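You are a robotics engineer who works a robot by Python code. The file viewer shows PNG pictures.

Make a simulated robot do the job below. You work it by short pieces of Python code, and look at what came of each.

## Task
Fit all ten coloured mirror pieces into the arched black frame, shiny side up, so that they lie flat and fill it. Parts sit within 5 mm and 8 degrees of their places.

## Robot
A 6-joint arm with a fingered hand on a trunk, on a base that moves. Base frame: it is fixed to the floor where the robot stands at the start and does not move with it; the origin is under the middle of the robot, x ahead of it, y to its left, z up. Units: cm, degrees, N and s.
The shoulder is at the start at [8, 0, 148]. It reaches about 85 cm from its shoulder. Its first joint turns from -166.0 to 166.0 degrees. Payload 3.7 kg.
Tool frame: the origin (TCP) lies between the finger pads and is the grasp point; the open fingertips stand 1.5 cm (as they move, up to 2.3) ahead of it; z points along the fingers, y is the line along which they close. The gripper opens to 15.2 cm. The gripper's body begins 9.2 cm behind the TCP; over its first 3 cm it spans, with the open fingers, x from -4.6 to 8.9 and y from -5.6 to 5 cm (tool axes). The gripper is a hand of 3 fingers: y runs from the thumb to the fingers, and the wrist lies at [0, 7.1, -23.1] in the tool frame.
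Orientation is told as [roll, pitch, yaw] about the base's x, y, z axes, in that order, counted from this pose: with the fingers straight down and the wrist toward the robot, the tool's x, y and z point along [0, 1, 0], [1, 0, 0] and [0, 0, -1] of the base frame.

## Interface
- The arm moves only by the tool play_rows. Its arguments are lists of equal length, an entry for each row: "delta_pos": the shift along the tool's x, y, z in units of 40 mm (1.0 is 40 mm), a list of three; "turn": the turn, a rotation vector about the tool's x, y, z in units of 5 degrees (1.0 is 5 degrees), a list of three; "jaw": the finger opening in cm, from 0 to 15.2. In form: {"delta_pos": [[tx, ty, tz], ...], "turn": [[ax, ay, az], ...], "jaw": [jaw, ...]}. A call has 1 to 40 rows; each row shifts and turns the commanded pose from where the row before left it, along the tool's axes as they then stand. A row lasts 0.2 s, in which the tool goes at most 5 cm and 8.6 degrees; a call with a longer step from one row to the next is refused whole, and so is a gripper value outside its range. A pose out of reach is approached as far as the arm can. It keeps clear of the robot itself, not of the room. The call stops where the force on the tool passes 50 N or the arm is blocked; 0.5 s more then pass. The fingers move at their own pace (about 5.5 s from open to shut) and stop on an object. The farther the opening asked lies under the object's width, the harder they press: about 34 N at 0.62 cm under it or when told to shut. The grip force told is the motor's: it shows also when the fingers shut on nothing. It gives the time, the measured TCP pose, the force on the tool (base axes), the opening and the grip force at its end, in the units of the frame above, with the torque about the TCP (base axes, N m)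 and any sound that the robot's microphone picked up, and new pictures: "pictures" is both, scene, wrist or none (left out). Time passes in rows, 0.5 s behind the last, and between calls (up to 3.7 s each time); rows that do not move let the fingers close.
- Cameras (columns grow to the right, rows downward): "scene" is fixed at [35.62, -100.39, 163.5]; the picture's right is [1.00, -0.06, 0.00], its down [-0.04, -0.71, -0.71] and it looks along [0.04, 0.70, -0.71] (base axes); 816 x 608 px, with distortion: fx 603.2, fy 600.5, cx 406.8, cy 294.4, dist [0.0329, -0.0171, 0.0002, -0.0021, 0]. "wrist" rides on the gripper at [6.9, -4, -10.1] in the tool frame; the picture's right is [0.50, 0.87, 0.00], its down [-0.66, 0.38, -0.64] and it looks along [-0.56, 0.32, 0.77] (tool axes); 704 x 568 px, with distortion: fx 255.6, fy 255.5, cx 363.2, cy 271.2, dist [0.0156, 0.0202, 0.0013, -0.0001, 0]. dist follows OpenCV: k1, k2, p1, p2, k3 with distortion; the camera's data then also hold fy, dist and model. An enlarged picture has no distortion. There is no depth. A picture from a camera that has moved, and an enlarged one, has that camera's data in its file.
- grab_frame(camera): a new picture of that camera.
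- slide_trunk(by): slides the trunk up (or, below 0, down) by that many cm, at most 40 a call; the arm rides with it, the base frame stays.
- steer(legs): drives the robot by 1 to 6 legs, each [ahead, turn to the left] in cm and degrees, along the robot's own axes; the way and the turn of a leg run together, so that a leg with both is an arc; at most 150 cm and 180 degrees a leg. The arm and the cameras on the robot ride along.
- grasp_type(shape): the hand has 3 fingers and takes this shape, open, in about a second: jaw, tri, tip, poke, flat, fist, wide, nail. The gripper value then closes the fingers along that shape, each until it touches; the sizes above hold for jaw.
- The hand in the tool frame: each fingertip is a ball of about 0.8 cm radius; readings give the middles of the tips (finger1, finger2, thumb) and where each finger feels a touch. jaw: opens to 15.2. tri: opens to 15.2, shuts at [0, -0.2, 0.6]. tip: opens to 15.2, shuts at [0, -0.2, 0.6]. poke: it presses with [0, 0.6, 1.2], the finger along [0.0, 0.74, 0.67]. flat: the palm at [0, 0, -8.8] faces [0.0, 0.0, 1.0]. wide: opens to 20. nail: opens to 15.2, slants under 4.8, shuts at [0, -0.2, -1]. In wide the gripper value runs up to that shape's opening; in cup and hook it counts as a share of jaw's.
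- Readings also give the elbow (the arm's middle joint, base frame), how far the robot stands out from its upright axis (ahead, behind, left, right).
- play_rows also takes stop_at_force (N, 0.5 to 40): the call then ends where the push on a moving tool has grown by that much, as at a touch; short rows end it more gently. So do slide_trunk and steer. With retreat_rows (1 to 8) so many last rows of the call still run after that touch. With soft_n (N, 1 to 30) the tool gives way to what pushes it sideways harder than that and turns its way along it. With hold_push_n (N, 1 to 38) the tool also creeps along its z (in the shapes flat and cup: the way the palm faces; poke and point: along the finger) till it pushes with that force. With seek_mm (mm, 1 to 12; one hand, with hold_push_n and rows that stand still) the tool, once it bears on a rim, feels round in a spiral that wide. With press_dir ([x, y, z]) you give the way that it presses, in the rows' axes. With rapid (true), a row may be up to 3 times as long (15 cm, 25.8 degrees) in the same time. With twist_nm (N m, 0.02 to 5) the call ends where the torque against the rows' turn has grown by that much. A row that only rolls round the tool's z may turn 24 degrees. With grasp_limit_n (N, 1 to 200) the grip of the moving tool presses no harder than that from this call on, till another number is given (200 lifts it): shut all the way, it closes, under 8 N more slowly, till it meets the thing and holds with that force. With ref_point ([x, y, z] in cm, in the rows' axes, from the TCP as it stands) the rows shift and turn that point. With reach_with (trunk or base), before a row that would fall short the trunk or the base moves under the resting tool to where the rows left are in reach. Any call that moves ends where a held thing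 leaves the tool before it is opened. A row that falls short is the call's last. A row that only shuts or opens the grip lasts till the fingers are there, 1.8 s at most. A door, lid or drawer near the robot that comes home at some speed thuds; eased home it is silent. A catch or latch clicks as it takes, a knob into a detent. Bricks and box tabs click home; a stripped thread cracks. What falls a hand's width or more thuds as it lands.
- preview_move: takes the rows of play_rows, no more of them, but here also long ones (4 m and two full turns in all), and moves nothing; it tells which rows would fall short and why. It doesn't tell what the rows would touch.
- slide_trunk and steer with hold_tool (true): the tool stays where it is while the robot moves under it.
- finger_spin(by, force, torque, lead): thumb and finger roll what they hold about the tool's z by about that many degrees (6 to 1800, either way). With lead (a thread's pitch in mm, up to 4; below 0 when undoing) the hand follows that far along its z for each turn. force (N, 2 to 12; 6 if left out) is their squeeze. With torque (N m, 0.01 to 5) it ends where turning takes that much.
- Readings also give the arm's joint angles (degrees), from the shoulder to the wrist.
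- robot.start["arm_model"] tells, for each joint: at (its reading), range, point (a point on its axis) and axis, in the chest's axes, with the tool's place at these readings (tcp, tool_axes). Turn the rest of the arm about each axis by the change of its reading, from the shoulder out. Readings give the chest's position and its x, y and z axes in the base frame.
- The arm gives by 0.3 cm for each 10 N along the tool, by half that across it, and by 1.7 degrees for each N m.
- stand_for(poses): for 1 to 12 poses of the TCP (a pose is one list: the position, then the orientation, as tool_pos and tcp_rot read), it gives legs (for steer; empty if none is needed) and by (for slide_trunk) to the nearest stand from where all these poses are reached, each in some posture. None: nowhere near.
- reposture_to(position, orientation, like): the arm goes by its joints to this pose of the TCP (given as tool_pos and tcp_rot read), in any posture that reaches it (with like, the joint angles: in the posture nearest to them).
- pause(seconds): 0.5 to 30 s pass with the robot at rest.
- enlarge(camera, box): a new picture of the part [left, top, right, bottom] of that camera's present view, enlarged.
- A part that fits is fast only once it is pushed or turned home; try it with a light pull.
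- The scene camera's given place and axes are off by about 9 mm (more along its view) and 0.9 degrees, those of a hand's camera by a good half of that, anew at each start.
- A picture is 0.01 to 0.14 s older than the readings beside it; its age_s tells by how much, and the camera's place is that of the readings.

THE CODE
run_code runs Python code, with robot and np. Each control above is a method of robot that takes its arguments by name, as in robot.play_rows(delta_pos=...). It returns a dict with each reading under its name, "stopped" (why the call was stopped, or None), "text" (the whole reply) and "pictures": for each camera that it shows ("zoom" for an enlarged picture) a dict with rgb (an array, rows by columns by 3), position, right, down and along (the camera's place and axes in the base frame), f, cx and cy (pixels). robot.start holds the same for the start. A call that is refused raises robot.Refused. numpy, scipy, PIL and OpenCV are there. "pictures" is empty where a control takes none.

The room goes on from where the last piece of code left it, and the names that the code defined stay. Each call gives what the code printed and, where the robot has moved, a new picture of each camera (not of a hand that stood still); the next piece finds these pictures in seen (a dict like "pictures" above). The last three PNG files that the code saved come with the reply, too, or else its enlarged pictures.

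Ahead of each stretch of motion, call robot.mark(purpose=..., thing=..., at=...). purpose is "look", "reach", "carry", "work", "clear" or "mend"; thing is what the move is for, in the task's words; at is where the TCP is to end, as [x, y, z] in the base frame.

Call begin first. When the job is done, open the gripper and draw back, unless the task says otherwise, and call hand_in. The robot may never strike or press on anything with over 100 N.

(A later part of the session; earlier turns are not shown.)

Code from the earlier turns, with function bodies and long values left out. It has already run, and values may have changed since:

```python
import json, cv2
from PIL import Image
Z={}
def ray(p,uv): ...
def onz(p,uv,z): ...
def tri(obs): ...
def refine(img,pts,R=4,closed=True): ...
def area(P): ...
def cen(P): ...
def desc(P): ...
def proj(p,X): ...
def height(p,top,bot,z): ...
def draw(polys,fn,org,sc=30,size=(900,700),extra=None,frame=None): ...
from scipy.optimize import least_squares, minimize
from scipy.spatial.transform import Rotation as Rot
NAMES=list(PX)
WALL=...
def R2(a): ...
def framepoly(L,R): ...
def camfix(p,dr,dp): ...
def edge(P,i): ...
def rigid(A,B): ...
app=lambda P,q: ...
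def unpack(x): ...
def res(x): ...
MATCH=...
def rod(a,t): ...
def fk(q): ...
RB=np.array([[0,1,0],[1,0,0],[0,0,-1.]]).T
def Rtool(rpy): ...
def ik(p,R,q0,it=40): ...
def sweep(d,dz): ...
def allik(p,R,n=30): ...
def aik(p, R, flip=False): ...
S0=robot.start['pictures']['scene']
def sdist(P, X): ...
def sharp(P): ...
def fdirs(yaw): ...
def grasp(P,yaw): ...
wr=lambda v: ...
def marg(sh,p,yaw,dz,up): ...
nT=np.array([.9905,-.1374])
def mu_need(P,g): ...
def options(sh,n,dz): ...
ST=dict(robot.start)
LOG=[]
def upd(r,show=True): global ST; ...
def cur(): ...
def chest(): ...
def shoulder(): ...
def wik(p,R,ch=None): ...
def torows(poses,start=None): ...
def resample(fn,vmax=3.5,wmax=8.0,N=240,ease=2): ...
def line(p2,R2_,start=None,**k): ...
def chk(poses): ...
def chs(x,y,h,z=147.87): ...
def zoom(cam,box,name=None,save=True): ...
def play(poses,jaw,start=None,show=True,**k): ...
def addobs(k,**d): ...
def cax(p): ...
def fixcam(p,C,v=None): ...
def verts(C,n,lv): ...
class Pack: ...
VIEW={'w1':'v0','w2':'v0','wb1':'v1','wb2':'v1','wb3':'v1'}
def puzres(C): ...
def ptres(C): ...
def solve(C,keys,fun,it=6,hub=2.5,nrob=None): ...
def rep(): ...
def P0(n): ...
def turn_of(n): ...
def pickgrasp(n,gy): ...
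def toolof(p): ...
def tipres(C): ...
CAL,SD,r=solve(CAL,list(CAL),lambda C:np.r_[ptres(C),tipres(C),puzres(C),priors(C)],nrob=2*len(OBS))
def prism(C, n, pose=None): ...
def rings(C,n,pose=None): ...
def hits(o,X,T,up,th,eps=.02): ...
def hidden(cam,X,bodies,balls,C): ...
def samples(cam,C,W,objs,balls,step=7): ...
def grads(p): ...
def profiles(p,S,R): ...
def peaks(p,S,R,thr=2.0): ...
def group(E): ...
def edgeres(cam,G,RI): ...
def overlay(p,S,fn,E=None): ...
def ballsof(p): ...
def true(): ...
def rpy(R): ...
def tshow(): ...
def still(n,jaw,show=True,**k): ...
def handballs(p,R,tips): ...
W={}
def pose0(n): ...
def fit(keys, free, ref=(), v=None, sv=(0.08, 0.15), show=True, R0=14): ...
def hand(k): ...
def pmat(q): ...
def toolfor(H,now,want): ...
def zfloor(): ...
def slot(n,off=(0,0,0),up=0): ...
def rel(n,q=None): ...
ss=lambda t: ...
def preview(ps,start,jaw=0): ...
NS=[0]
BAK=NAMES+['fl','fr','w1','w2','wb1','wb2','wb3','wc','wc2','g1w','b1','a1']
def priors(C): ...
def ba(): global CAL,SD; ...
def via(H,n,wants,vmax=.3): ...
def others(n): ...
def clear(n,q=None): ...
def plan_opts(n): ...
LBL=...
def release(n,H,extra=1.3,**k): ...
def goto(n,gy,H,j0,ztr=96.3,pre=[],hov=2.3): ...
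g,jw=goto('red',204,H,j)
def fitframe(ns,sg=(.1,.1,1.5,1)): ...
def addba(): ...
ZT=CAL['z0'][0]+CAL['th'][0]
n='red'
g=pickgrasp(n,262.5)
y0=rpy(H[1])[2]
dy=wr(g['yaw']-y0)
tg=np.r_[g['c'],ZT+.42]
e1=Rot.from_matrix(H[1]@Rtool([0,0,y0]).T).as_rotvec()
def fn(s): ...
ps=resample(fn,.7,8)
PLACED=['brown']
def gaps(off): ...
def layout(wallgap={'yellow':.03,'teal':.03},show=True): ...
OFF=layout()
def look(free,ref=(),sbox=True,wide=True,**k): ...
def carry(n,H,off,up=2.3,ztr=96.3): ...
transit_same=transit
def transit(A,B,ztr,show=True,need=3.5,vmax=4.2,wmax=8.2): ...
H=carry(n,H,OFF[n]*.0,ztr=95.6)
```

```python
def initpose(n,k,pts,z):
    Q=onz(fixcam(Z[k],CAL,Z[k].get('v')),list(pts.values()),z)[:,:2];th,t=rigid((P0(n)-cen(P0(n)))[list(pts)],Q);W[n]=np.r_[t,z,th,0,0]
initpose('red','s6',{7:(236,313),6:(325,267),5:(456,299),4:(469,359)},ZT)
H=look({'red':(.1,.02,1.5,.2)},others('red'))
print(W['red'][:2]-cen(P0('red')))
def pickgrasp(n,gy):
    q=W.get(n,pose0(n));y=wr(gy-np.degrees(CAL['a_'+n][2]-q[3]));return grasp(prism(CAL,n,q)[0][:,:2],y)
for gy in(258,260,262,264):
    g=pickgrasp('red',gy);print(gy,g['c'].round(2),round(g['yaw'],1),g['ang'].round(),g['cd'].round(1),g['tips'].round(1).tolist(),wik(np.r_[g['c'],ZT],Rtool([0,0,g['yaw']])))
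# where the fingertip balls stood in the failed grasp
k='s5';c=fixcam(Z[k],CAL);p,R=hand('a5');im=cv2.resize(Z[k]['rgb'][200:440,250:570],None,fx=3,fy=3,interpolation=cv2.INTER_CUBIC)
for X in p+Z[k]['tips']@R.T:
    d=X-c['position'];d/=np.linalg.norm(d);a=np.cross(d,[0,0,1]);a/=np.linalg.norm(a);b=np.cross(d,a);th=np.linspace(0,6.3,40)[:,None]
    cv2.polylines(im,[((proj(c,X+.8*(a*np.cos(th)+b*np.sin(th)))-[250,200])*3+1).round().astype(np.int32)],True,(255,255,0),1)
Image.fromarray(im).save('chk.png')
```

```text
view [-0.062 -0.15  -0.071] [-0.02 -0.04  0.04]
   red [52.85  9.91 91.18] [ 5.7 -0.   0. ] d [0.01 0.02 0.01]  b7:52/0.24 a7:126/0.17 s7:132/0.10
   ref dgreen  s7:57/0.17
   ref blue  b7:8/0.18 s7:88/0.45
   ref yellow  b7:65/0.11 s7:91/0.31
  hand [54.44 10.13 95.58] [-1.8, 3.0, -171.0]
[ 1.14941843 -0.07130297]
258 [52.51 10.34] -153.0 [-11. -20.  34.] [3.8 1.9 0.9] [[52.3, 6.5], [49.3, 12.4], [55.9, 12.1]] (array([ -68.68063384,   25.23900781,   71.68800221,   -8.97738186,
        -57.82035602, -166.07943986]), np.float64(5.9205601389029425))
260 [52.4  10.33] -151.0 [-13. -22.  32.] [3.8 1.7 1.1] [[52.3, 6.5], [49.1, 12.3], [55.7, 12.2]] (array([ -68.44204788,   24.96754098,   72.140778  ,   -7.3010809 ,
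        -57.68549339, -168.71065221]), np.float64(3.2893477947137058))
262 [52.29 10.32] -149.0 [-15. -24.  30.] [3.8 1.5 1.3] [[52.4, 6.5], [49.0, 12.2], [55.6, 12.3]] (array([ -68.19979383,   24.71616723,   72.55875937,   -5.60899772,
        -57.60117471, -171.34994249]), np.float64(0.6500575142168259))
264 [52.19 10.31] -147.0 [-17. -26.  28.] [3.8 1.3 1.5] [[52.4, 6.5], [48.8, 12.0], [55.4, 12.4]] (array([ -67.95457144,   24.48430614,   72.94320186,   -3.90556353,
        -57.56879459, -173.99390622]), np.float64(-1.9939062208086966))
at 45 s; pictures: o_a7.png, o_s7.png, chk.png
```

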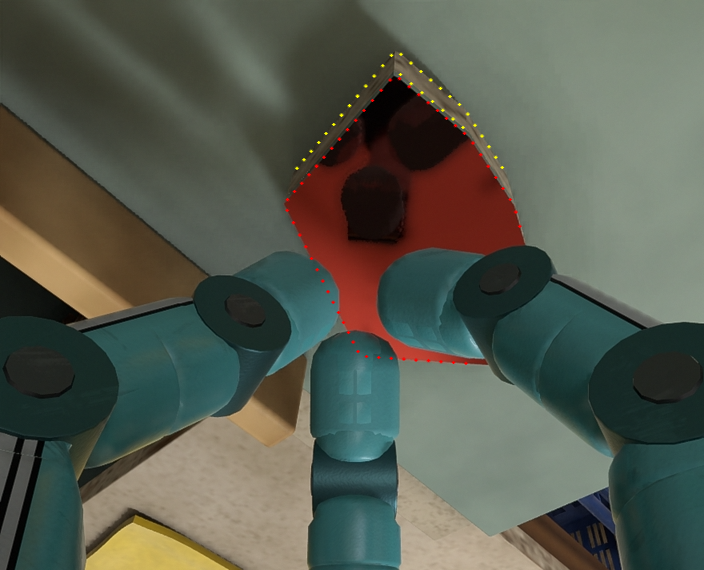

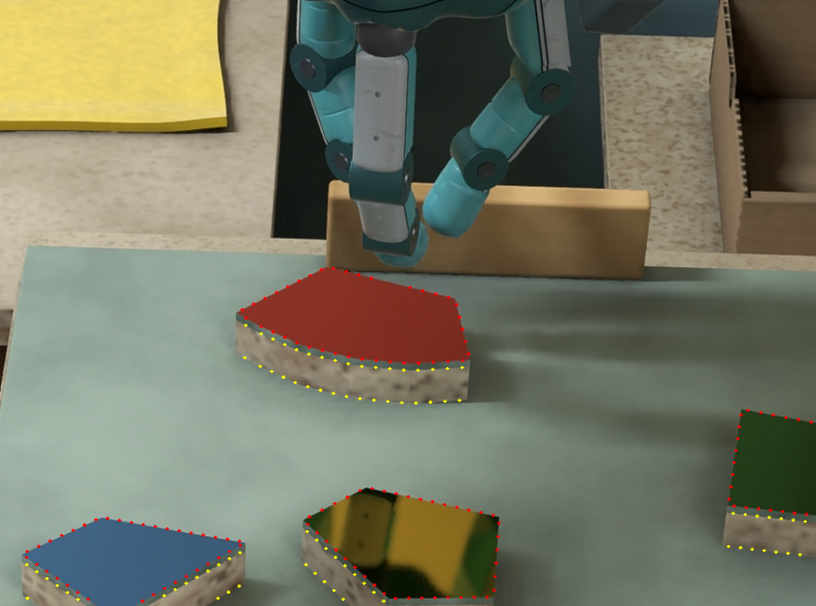

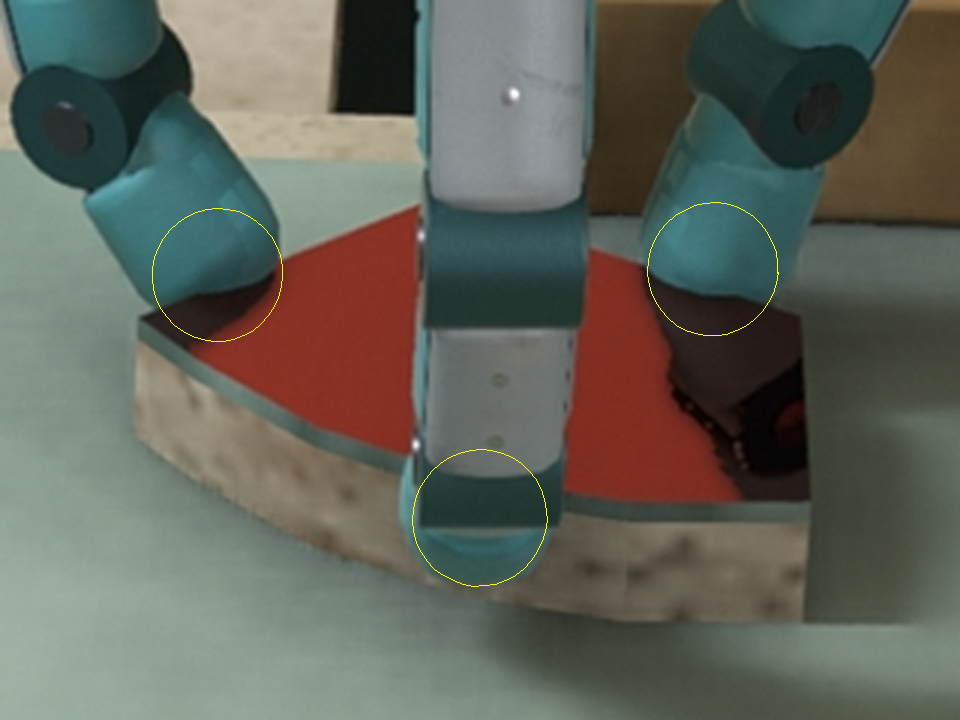

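```python
n='red';g=pickgrasp(n,261.3);tg=np.r_[g['c'],ZT+.1];Rg=Rtool([0,0,g['yaw']]);wg=2*g['r']-1.6
robot.mark(purpose='mend',thing='red mirror piece',at=tg.round(1).tolist())
hv=(tg+[0,0,1.9],Rg);ps=line(*hv,H,vmax=.26);ps+=line(tg,Rg,hv,vmax=.7,ease=1);print(len(ps),chk(ps),wg)
if preview(ps,H,7):
    play(ps,7.0,H);H=look({n:(.03,.02,.5,.2)},others(n));print(tg)
    if np.linalg.norm(H[0][:2]-tg[:2])<.3 and abs(H[0][2]-tg[2])<.2:
        still(2,wg-.65,grasp_limit_n=20);H=look({n:(.15,.05,2,1)},others(n),v=Z['a%d'%NS[0]]['v'])
```

```text
19 (np.float64(1.1), array([ -68.,   25.,   73.,   -6.,  -58., -170.])) 6.014463630107155
t 49.3 pos [52.26, 10.55, 91.23] rot [0.0, 0.2, -149.7] F [0.4, 0.1, -0.2] w 6.96 ff 0.0 stop None
  tips [[3.72, 2.16, 0.62], [-3.73, 2.2, 0.56], [0.0, -4.38, 0.62]] []
  view [-0.076 -0.237 -0.031] [-0.05  0.07  0.05]
   red [52.85  9.9  91.19] [ 5.7 -0.  -0. ] d [ 0.   -0.01  0.01]  b8:83/0.26 a8:227/0.15 s8:95/0.15
   ref dgreen  s8:22/0.17
   ref blue  b8:19/0.10 s8:90/0.45
   ref yellow  b8:68/0.23 s8:91/0.30
  hand [52.33 10.29 91.32] [-0.2, 0.1, -149.8]
[52.33264565 10.3247581  91.27494552]
t 50.6 pos [52.29, 10.55, 91.19] rot [0.0, 0.2, -149.7] F [-0.1, -0.5, 0.2] w 5.69 ff 18.4 stop None
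  tips [[3.13, 1.81, 0.42], [-2.99, 1.8, 0.56], [0.01, -3.47, 0.47]] ['mean force: [0.23, 0.04, 0.03]', 'touch: [[2.83, 1.4, 0.47], [-2.39, 1.58, 0.5], [0.29, -3.01, 0.5]]']
  view [-0.067 -0.228 -0.048] [-0.1   0.02  0.07]
   red [52.91  9.81 91.28] [5.9 0.4 0.4] d [ 0.06 -0.09  0.1 ]  b9:70/0.21 a9:205/0.15 s9:99/0.16
   ref dgreen  s9:25/0.22
   ref blue  b9:29/0.10 s9:90/0.46
   ref yellow  b9:71/0.32 s9:91/0.32
  hand [52.37 10.3  91.28] [-0.1, 0.1, -149.8]
at 51 s; pictures: scene, wrist, o_b9.png, o_a9.png, o_s9.png
```

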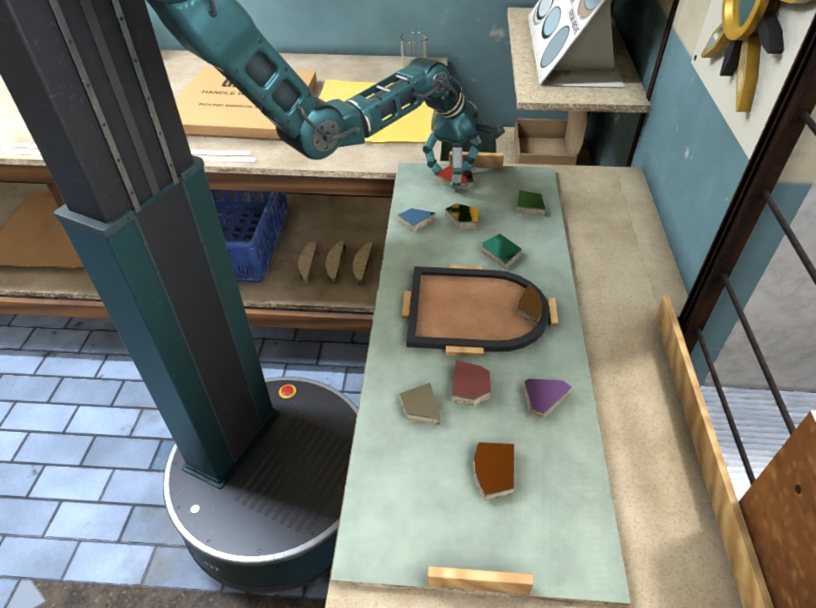

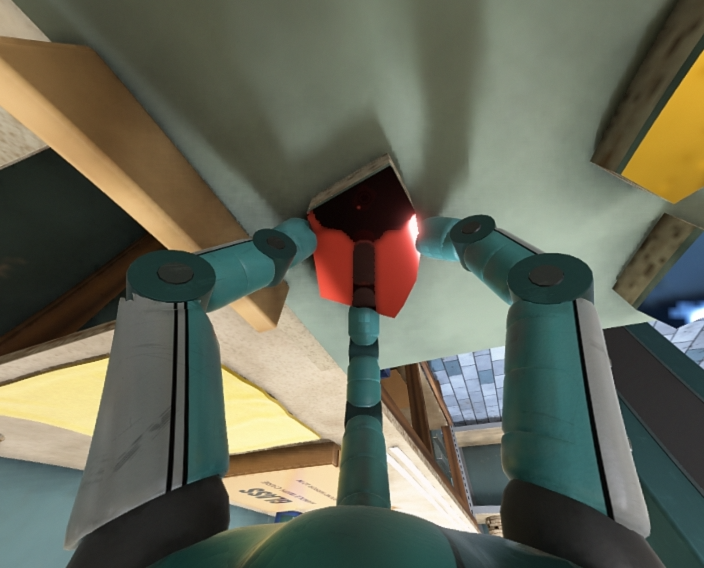

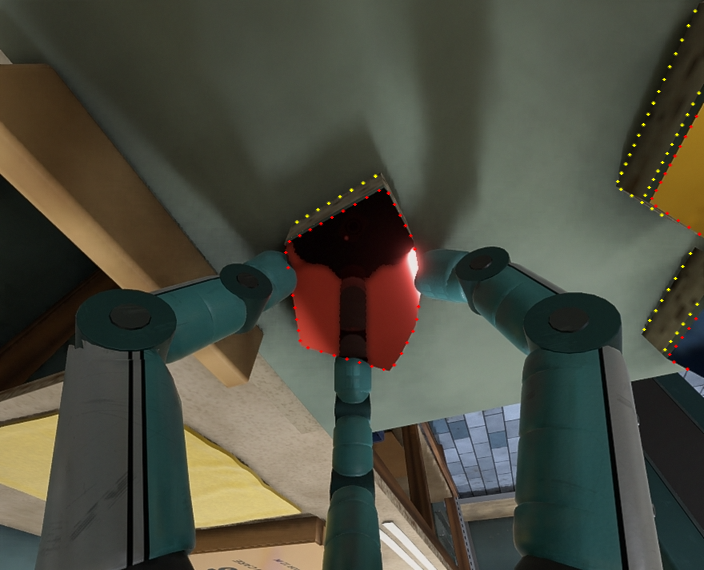

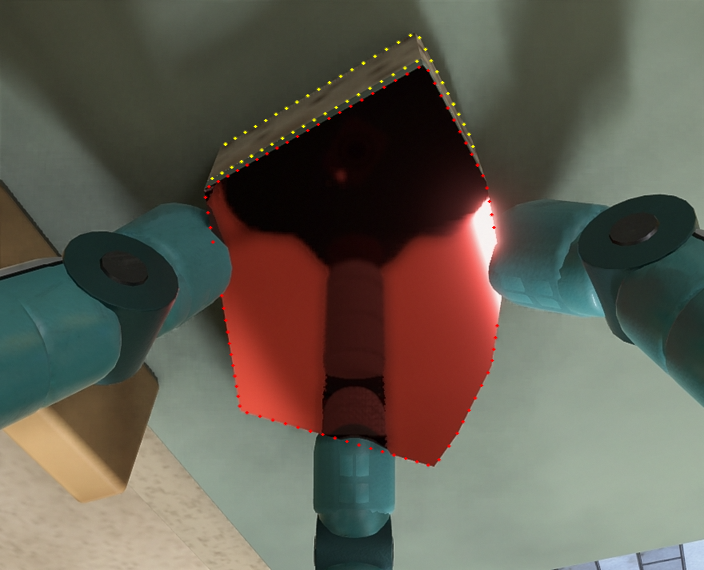

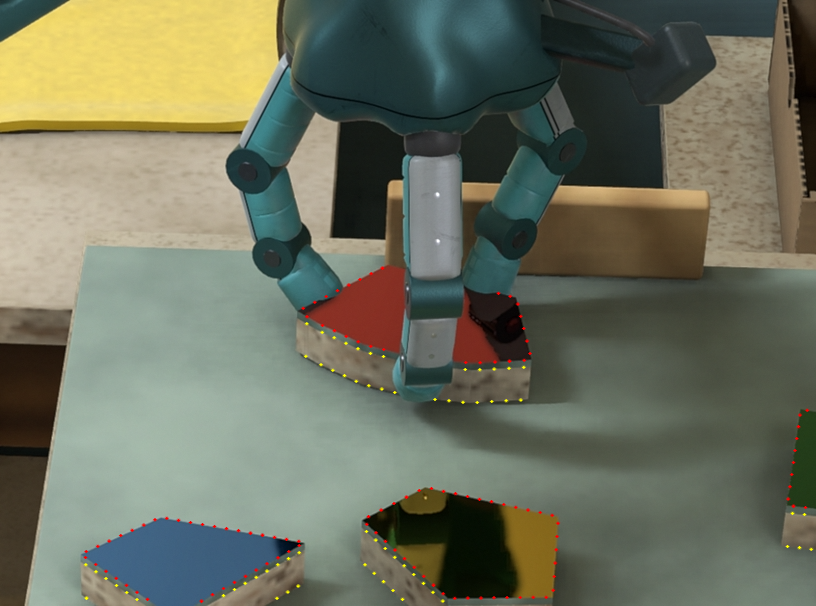

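```python
JH=wg-.65
print('board',onz(fixcam(S0,CAL),[(658,322),(762,606)],89.3).round(1),onz(fixcam(S0,CAL),[(658,322),(762,606)],89.3)[:,:2]@nT,height(fixcam(S0,CAL),(664,297),(658,322),95))
def track(n,Hp,Wp):
    T=true();M=T[1]@Hp[1].T;a,A=pmat(Wp);e=Rot.from_matrix(M@A).as_euler('zyx');W[n]=np.r_[T[0]+M@(a-Hp[0]),e[0],e[2],e[1]]
def inhand(n,H): a,A=pmat(W[n]);return np.r_[H[1].T@(a-H[0]),Rot.from_matrix(RB@H[1].T@A).as_euler('zyx',degrees=True)].round(2)
def carry(n,H,off,up=2.3,ztr=95.6):
    w_=slot(n,off,up);B=toolfor(H,W[n],w_);pre=[(H[0]+[0,0,.35],H[1])];ps=pre+transit(pre[-1],B,ztr,wmax=8.5)
    print('  farthest',max(p[:2]@nT for p,_ in ps).round(1),'in hand',inhand(n,H));assert chk(ps)[0]>0 and max(p[:2]@nT for p,_ in ps)<75
    assert preview(ps,H,JH)
    robot.mark(purpose='carry',thing=LBL[n]+' mirror piece',at=(B[0]-[0,0,up-.2]).round(1).tolist())
    Hp,Wp=H,W[n].copy();k=max(0,len(ps)-40);st=H
    if k:
        k=max(k,3);r=play(ps[:k],JH,H);st=ps[k-1];assert not r['stopped'] and r['finger_force']>4
    r=play(ps[k:],JH,st);assert not r['stopped']
    track(n,Hp,Wp);H=look({n:(.2,.12,1.5,1.2)},others(n));print('rel',rel(n).round(2),clear(n),'in hand',inhand(n,H));return H
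a0=inhand(n,H);H=look({n:(.1,.05,1,1)},others(n),v=Z['a%d'%NS[0]]['v'],show=False);print(a0,inhand(n,H))
if abs(a0-inhand(n,H))[:3].max()<.1: H=carry(n,H,(0,0,0))
```

```text
board [[ 81.8 -34.   89.3]
 [ 77.6 -78.2  89.3]] [85.6546315  87.59885634] 4.0
  hand [52.37 10.29 91.28] [-0.2, 0.1, -149.8]
[ 7.000e-01 -2.200e-01 -1.000e-02  1.557e+02 -2.000e-01 -3.900e-01] [ 7.0000e-01 -2.2000e-01 -1.0000e-02  1.5572e+02 -1.6000e-01 -3.6000e-01]
  transit psi 173 -> -89 turn -317 margin 0.9 lean 6 bulge 8 rows 41 (np.float64(0.9), array([  -3.,   30.,   69.,   41., -103.,   89.]))
  farthest 65.7 in hand [ 7.0000e-01 -2.2000e-01 -1.0000e-02  1.5572e+02 -1.6000e-01 -3.6000e-01]
t 51.6 pos [52.66, 10.25, 94.61] rot [-0.1, 0.4, -153.7] F [0.0, -0.4, -0.9] w 5.71 ff 18.6 stop None
  tips [[3.13, 1.81, 0.42], [-2.99, 1.8, 0.56], [0.01, -3.47, 0.47]] ['touch: [[2.7, 1.42, 0.48], [-2.44, 1.54, 0.47], [0.28, -3.04, 0.49]]']
t 59.8 pos [55.66, -34.26, 93.97] rot [0.7, 0.0, -106.8] F [0.6, -0.4, -0.4] w 5.61 ff 13.8 stop None
  tips [[3.12, 1.82, 0.58], [-3.01, 1.7, 0.6], [-0.07, -3.52, 0.62]] ['touch: [[2.7, 1.44, 0.59], [-2.36, 1.69, 0.66], [0.28, -3.14, 0.48]]']
  view [-0.22  -0.068 -0.004] [ 0.13 -0.08 -0.21]
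   red [ 56.28 -34.37  94.12] [48.8 -0.6 -0.6] d [-0.24 -0.05 -0.06]  b11:69/0.21 a11:205/0.16 s11:117/0.16
   ref frame  b11:245/0.15 a11:117/0.22 s11:289/0.29
   ref teal  b11:2/0.29
   ref maroon  b11:29/0.17 a11:82/0.12 s11:42/0.11
   ref grey  b11:15/0.56
   ref purple  b11:73/0.29
   ref orange  b11:12/0.66
   ref brown  b11:81/0.41 a11:63/0.27 s11:6/0.08
  hand [ 55.57 -34.4   94.15] [0.8, 0.2, -107.0]
rel [-0.16  0.19  0.03  2.45] {'wall': 0.29, 'brown': 0.07} in hand [ 6.7000e-01 -2.4000e-01  4.0000e-02  1.5572e+02 -5.9000e-01 -4.0000e-02]
at 60 s; pictures: scene, wrist, o_b11.png, o_a11.png, o_s11.png
```

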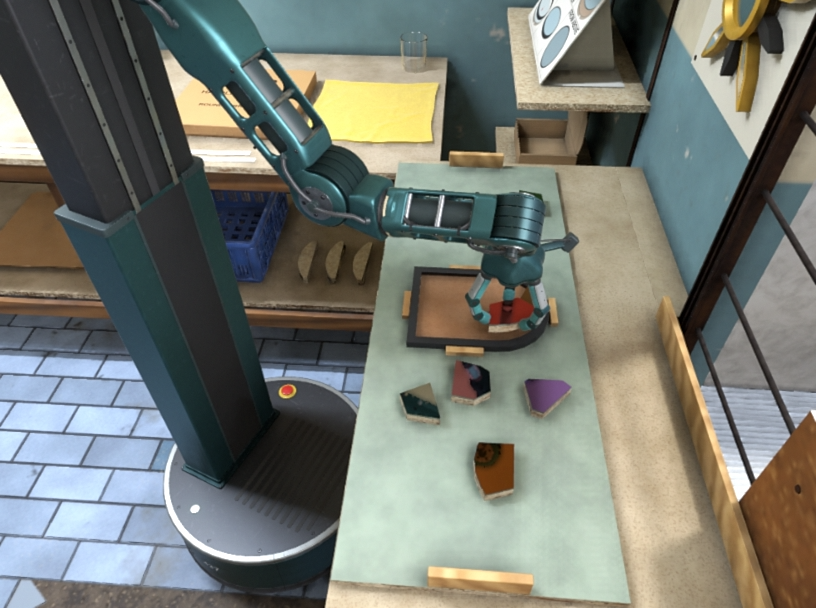

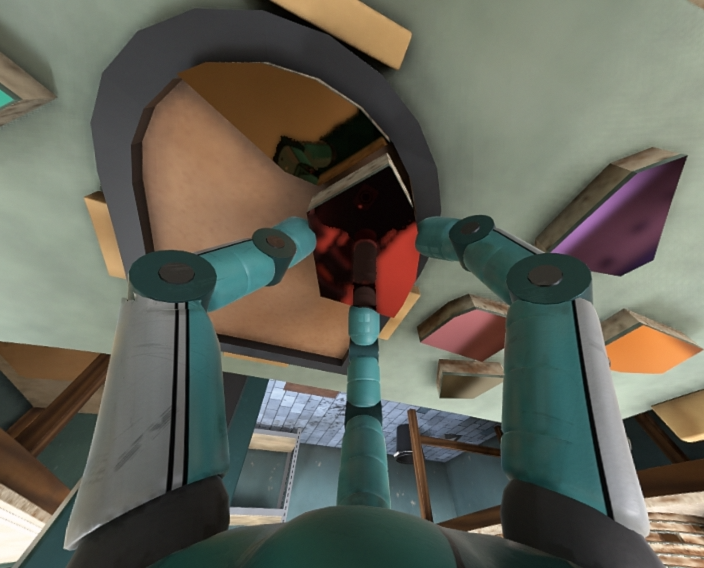

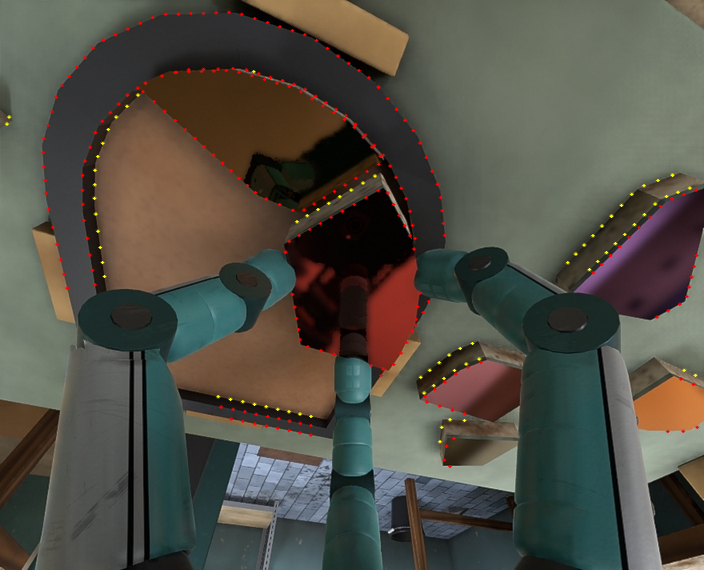

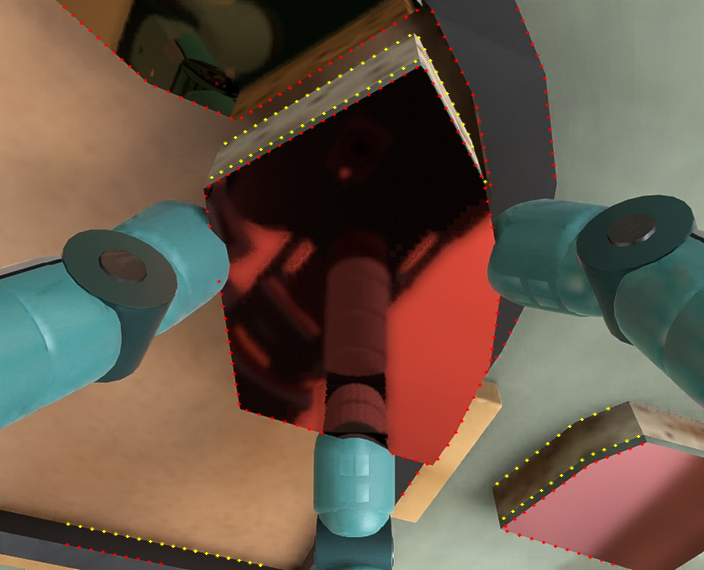

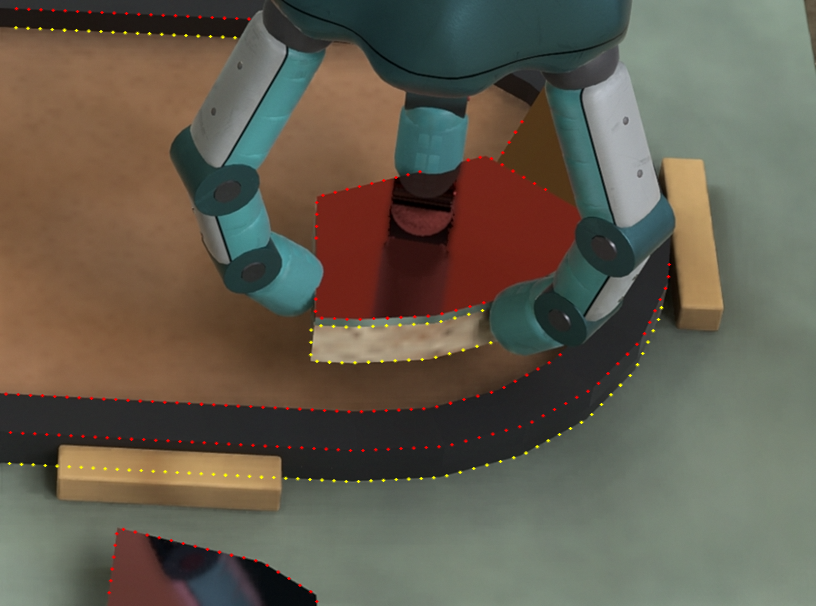

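```python
def via(H,n,wants):
    ps=[];st=H
    for w_,vm in wants:
        B=toolfor(H,W[n],w_);ps+=line(*B,st,vmax=vm,wmax=2,ease=0);st=B
    return ps
def lower(n,H,wants,f=3):
    for w_,_ in wants: print('  via',rel(n,w_).round(2),clear(n,w_))
    Hp,Wp=H,W[n].copy();r=play(via(H,n,wants),JH,H,stop_at_force=f);track(n,Hp,Wp)
    H=look({n:(.2,.12,1,1)},others(n),v=Z['a%d'%NS[0]]['v']);print('rel',rel(n).round(2),clear(n),'in hand',inhand(n,H).tolist());return H
np.set_printoptions(suppress=True)
H=lower(n,H,[(slot(n,(-.12,.02,0),1.9),.4),(slot(n,(-.1,0,0),.7),.45),(slot(n,OFF[n],.52),.12),(slot(n,OFF[n],.2),.08)],2.5)
```

```text
via [-0.12  0.02  0.    1.9 ] {'wall': 0.12, 'brown': 0.17}
  via [-0.1  0.   0.   0.7] {'wall': 0.1, 'brown': 0.18}
  via [ 0.07 -0.09  0.1   0.52] {'wall': -0.01, 'brown': 0.14}
  via [ 0.07 -0.09  0.1   0.2 ] {'wall': -0.01, 'brown': 0.14}
t 62.9 pos [55.91, -34.58, 92.01] rot [-0.1, 0.2, -106.7] F [-0.8, 0.0, -0.2] w 5.62 ff 14.7 stop stopped in row 12: the force on the tool changed by as much as was asked; the commanded pose now lies on the row's line, as far along as the tool got
  tips [[3.12, 1.82, 0.58], [-3.01, 1.7, 0.6], [-0.07, -3.52, 0.62]] ['touch: [[2.73, 1.38, 0.6], [-2.44, 1.76, 0.59], [0.24, -3.11, 0.54]]']
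  view [-0.169 -0.083  0.051] [ 0.05 -0.14 -0.03]
   red [ 56.52 -34.65  92.06] [49.1 -0.   0.2] d [-0.18 -0.09  0.05]  b12:54/0.19 a12:146/0.32 s12:89/0.30
   ref frame  b12:246/0.20 a12:83/0.41 s12:267/0.15
   ref maroon  b12:31/0.18 a12:62/0.17 s12:43/0.13
   ref grey  b12:14/0.38
   ref purple  b12:51/0.15
   ref orange  b12:13/0.36
   ref brown  b12:91/0.52 a12:66/0.42 s12:4/1.71
  hand [ 55.82 -34.68  92.11] [-0.1, 0.4, -106.8]
rel [ 0.11 -0.06  0.33  0.39] {'wall': -0.03, 'brown': 0.1} in hand [0.66, -0.23, 0.04, 155.88, -0.46, -0.12]
at 63 s; pictures: scene, wrist, o_b12.png, o_a12.png, o_s12.png
```

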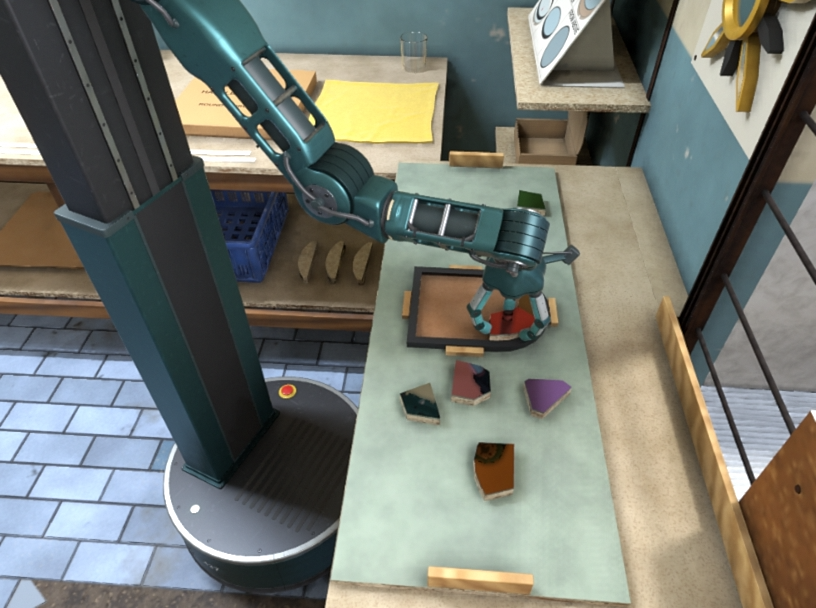

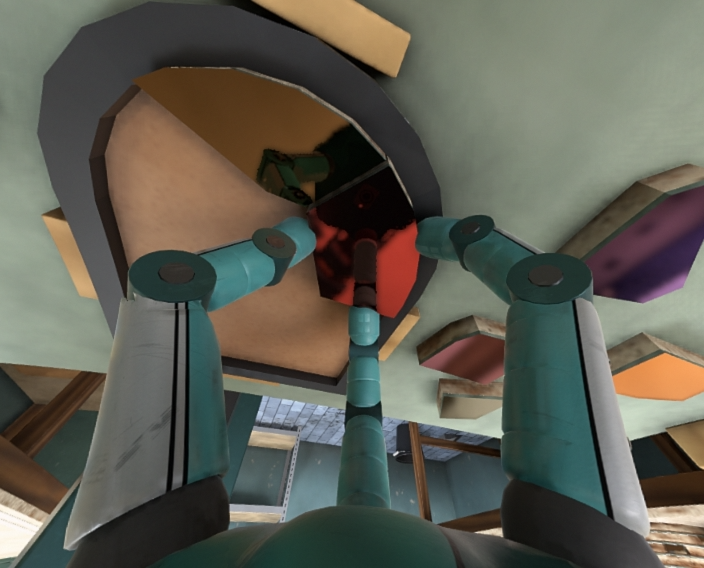

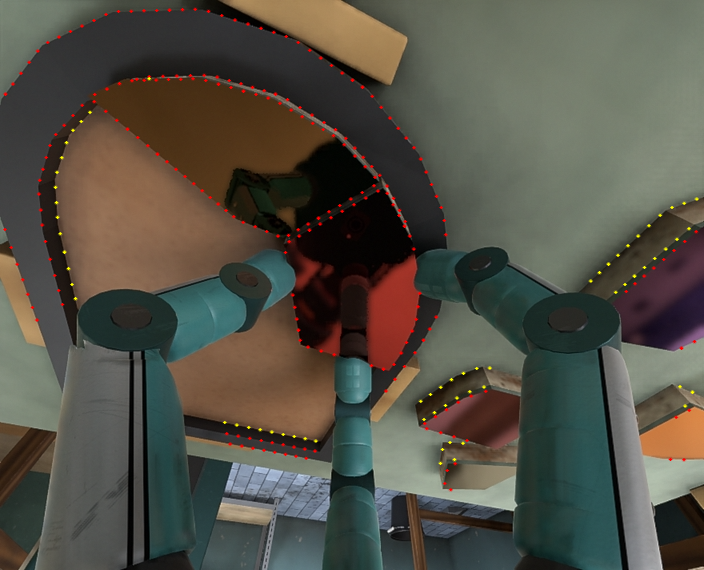

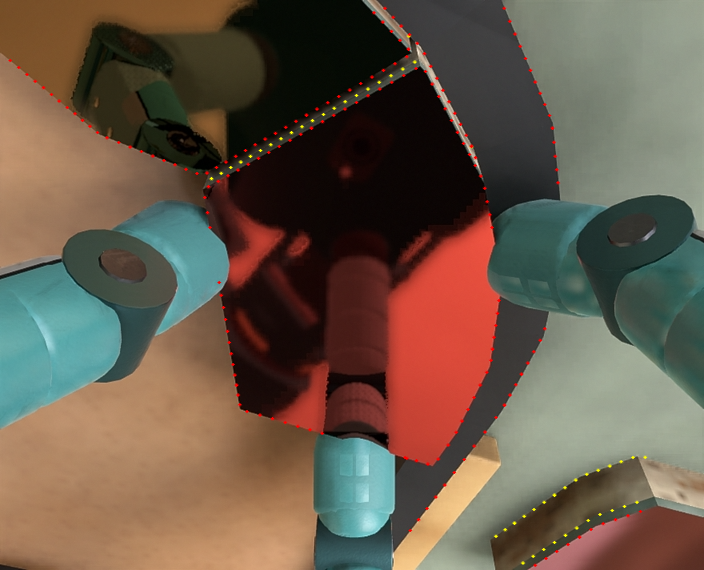

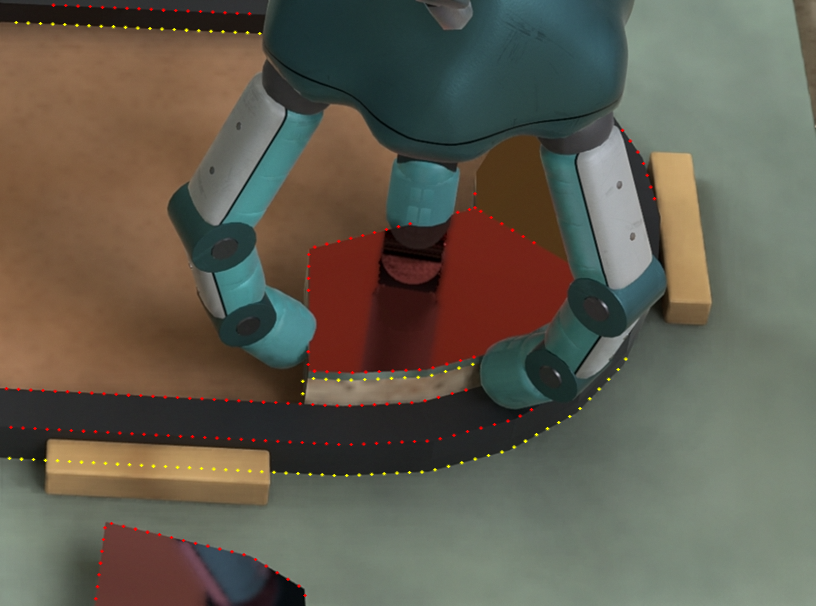

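```python
def refit_frame(keys):
    global CAL
    for R in(4,2):
        GG={k:group(peaks(Z[k],samples(fixcam(Z[k],CAL),CAL,W,['frame'],ballsof(Z[k])),R)) for k in keys};f0=CAL['fp'].copy()
        fun=lambda C:np.concatenate([edgeres(fixcam(Z[k],C),GG[k],{'frame':rings(C,'frame')}) for k in keys]+[(C['fp']-f0)/[.1,.1,.01]])
        CAL,_,r=solve(CAL,['fp'],fun,it=3,hub=.7)
    print('  frame',CAL['fp'][:2].round(3),np.degrees(CAL['fp'][2]).round(2))
def fitframe(ns,sg=(.1,.1,1.5,1)):
    zoom('scene',[402,256,502,356],'fL',False);zoom('scene',[458,256,558,356],'fR',False);refit_frame(['fL','fR'])
    fit(['fL','fR'],{**{m:sg for m in ns},**{m:(.04,.003,.5,.03) for m in PLACED if m not in ns}},['frame'],show=False)
    for m in PLACED: print('  ',m,rel(m).round(2),'tilt',np.degrees(W[m][4:]).round(1),clear(m))
def grip(n,gy,H,dep=.2,under=.58):
    global JH
    g=pickgrasp(n,gy);tg=np.r_[g['c'],ZT+dep];wg=2*g['r']-1.6;ps=line(tg,Rtool([0,0,g['yaw']]),H,vmax=.8,ease=1);assert chk(ps)[0]>0
    play(ps,wg+1.0,H,show=False);H=look({},others([]),v=Z['a%d'%NS[0]]['v'],show=False);print('  aim',tg.round(2),round(wg,2),g['ang'].round(),g['cd'].round(1))
    assert np.linalg.norm(H[0][:2]-tg[:2])<.25 and -.2<H[0][2]-tg[2]<.12
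    JH=wg-under;still(2,JH,grasp_limit_n=15);H=look({n:(.15,.05,2,1)},others(n),v=Z['a%d'%NS[0]]['v']);print('  in hand',inhand(n,H).tolist());return H
print(CAL['fp'])
j=release('red',H);PLACED.append('red')
n='orange';g,jw=goto(n,91,H,j)
fitframe(['red'])
H=look({},others([]))
```

```text
[ 41.98907766 -27.91462092  -0.13976977]
t 64.0 pos [55.91, -34.58, 92.03] rot [-0.1, 0.2, -106.8] F [-0.5, 0.2, 1.1] w 7.03 ff 0.0 stop None
  tips [[3.7, 2.17, 0.61], [-3.71, 2.08, 0.58], [-0.02, -4.28, 0.58]] ['mean force: [-0.45, 0.52, 0.71]', 'touch: [[3.71, 2.29, 1.5], -, -]']
  transit psi -89 -> -114 turn -53 margin 9.6 lean 0 beta 0 bulge 0 rows 10 (np.float64(9.7), array([ 24.,  46.,  38.,  40., -75.,  99.]))
t 66.5 pos [49.79, -60.53, 93.43] rot [0.0, 0.0, -160.3] F [0.4, -0.6, 0.1] w 7.39 ff 0.0 stop None
  tips [[3.98, 2.29, 0.61], [-3.95, 2.22, 0.64], [0.06, -4.52, 0.57]] []
  aim [ 49.55 -60.51  93.47] -160.2
  frame [ 42.019 -27.938] -8.01
   brown [0.11 0.04 0.48 0.02] tilt [ 0.1 -0. ] {'wall': -0.0, 'red': 0.13}
   red [ 0.1  -0.04  0.17  0.03] tilt [ 0.1 -0.2] {'wall': -0.02, 'brown': 0.13}
  view [-0.224  0.115 -0.044] [0.06 0.03 0.05]
   ref frame  b13:6/0.08
   ref maroon  b13:32/0.13 a13:71/0.12
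   ref grey  b13:24/0.25 a13:27/0.17 s13:9/0.12
   ref purple  b13:37/0.10
   ref orange  b13:70/0.20 a13:224/0.14 s13:81/0.31
  hand [ 49.61 -60.54  93.41] [-0.2, -0.1, -160.3]
at 66 s; pictures: scene, wrist, o_b13.png, o_a13.png, o_s13.png
```

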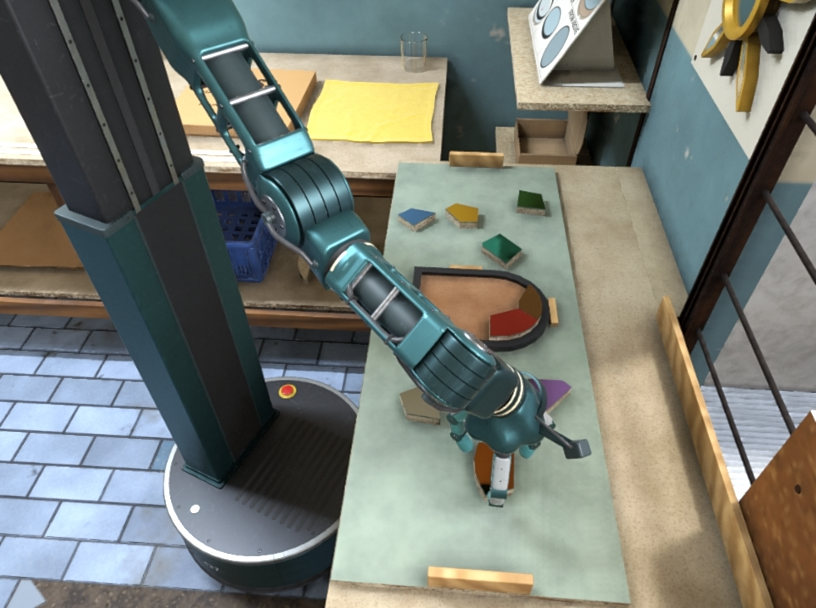

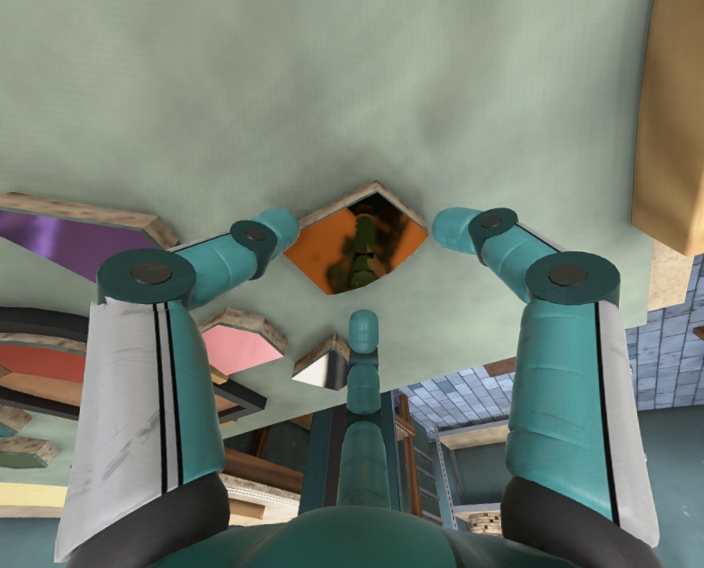

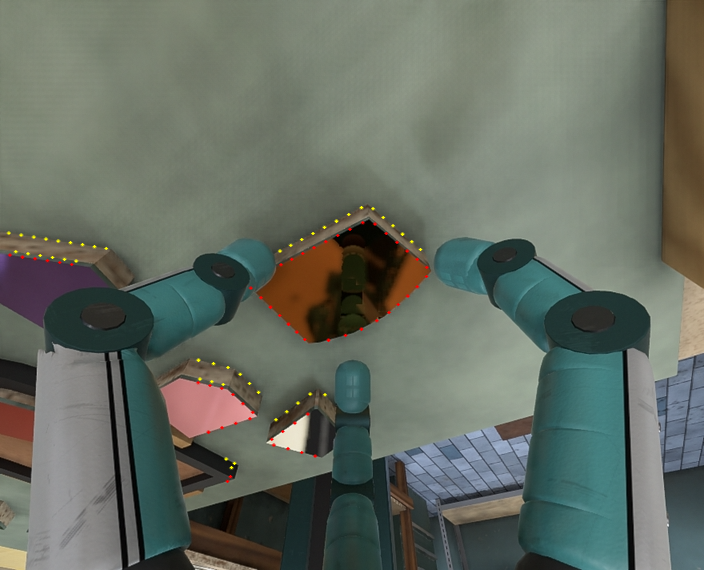

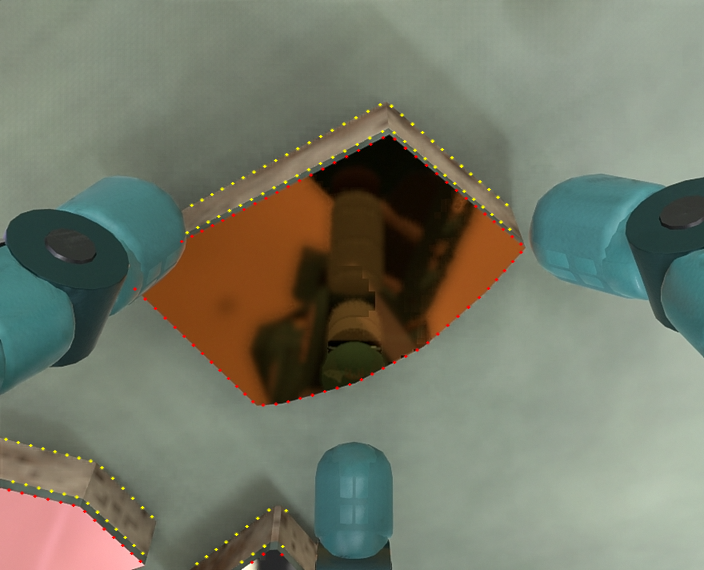

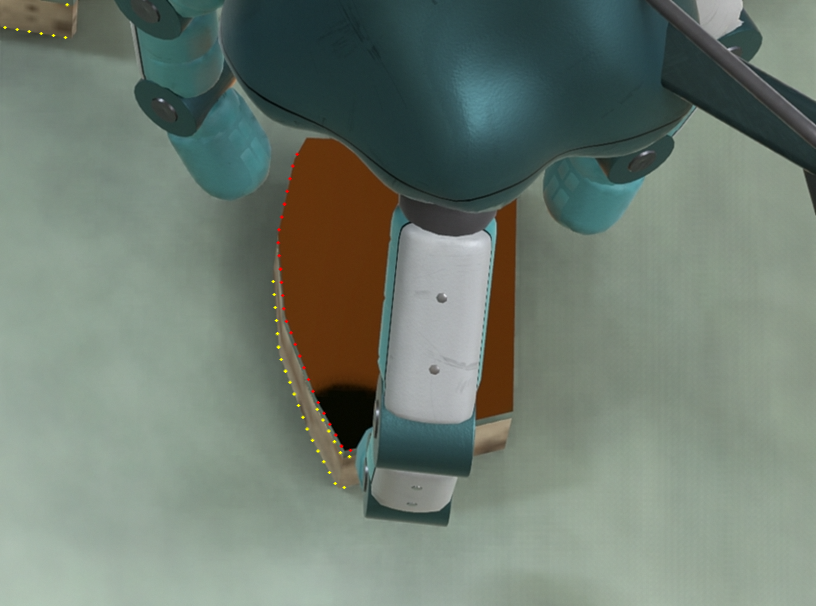

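```python
H=grip(n,91,H,dep=.15)
def held_ok():
    t=LOG[-1].get('touch');return ST['finger_force']>6 and t is not None and all(isinstance(q,list) for q in t)
print(LOG[-1].get('touch'))
if held_ok():
    OFF=layout();H=carry(n,H,(0,0,0))
```

```text
hand [ 49.47 -60.57  91.4 ] [-0.1, 0.0, -160.2]
  aim [ 49.55 -60.51  91.32] 6.35 [ 20.  21. -31.] [0.8 2.3 2.4]
t 68.7 pos [49.4, -60.43, 91.21] rot [0.0, -0.1, -160.1] F [-1.2, -0.1, 0.6] w 6.04 ff 14.7 stop None
  tips [[3.1, 1.82, 0.43], [-3.18, 1.88, 0.5], [0.06, -3.72, 0.52]] ['mean force: [0.26, 0.02, -0.12]', 'touch: [[2.58, 1.73, 0.5], [-2.89, 1.38, 0.51], [-0.4, -3.29, 0.47]]']
  view [-0.266 -0.018  0.019] [0.05 0.09 0.04]
   orange [ 49.68 -59.64  91.21] [-0.3 -0.7  0.3] d [-0.11  0.11  0.03]  b15:69/0.13 a15:175/0.11 s15:79/0.17
   ref frame  b15:27/0.10
   ref red  b15:13/0.24
   ref blue  b15:8/0.45
   ref maroon  b15:15/0.18 a15:13/0.15
   ref grey  b15:25/0.38 a15:2/0.17 s15:3/0.10
   ref purple  b15:38/0.11
  hand [ 49.44 -60.56  91.3 ] [-0.1, 0.0, -160.2]
  in hand [-0.79, -0.54, 0.09, 159.94, -0.49, 0.64]
[[2.58, 1.73, 0.5], [-2.89, 1.38, 0.51], [-0.4, -3.29, 0.47]]
{'dgreen': [-0.11, -0.11, 0.0], 'blue': [-0.11, 0.11, -0.03], 'yellow': [-0.09, 0.01, -0.0], 'teal': [-0.01, -0.08, 0.03], 'maroon': [-0.04, 0.11, 0.01], 'grey': [-0.02, -0.01, 0.05], 'purple': [0.04, 0.02, 0.04], 'orange': [0.04, 0.1, 0.06]}
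{'red-bro': 0.13, 'red-pur': 0.15, 'red-tea': 0.18, 'tea-pur': 0.18, 'tea-gre': 0.14, 'tea-dgr': 0.16, 'dgr-yel': 0.18, 'yel-gre': 0.13, 'yel-mar': 0.16, 'yel-blu': 0.16, 'blu-mar': 0.13, 'mar-gre': 0.18, 'mar-pur': 0.17, 'mar-ora': 0.14, 'ora-pur': 0.13, 'ora-bro': 0.11, 'bro-pur': 0.13, 'pur-gre': 0.13, 'gre-dgr': 0.2}
  transit psi -114 -> 89 turn 244 margin 4.5 lean 30 bulge 10 rows 33 (np.float64(4.5), array([ -34.,   28.,   72.,  -41., -105.,  -89.]))
  farthest 68.5 in hand [ -0.79  -0.54   0.09 159.94  -0.49   0.64]
t 76.0 pos [56.76, -24.77, 93.95] rot [-1.0, 0.7, 83.5] F [-0.4, 0.1, -0.4] w 6.01 ff 13.3 stop None
  tips [[3.12, 1.85, 0.58], [-3.18, 1.88, 0.5], [0.06, -3.72, 0.52]] ['touch: [[2.58, 1.76, 0.6], [-2.95, 1.38, 0.46], [-0.36, -3.18, 0.5]]']
  view [-0.034  0.032 -0.007] [0.11 0.16 0.03]
   orange [ 57.29 -25.54  93.91] [-116.6   -0.2   -0.8] d [-0.04  0.04 -0.03]  b16:57/0.21 a16:170/0.19 s16:115/0.32
   ref frame  b16:210/0.34 a16:119/0.23 s16:195/0.28
   ref red  b16:111/0.25 a16:67/1.79 s16:93/0.18
   ref yellow  b16:23/0.64
   ref teal  b16:25/0.20 a16:61/0.41 s16:48/0.23
   ref brown  b16:2/0.20 a16:8/0.37 s16:67/0.47
  hand [ 56.58 -24.92  94.  ] [-0.8, 0.6, 83.5]
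rel [-0.01 -0.07  0.19  2.23] {'wall': 0.16, 'brown': 0.09} in hand [ -0.78  -0.53   0.11 159.85  -0.47   0.04]
at 76 s; pictures: scene, wrist, o_b16.png, o_a16.png, o_s16.png
```

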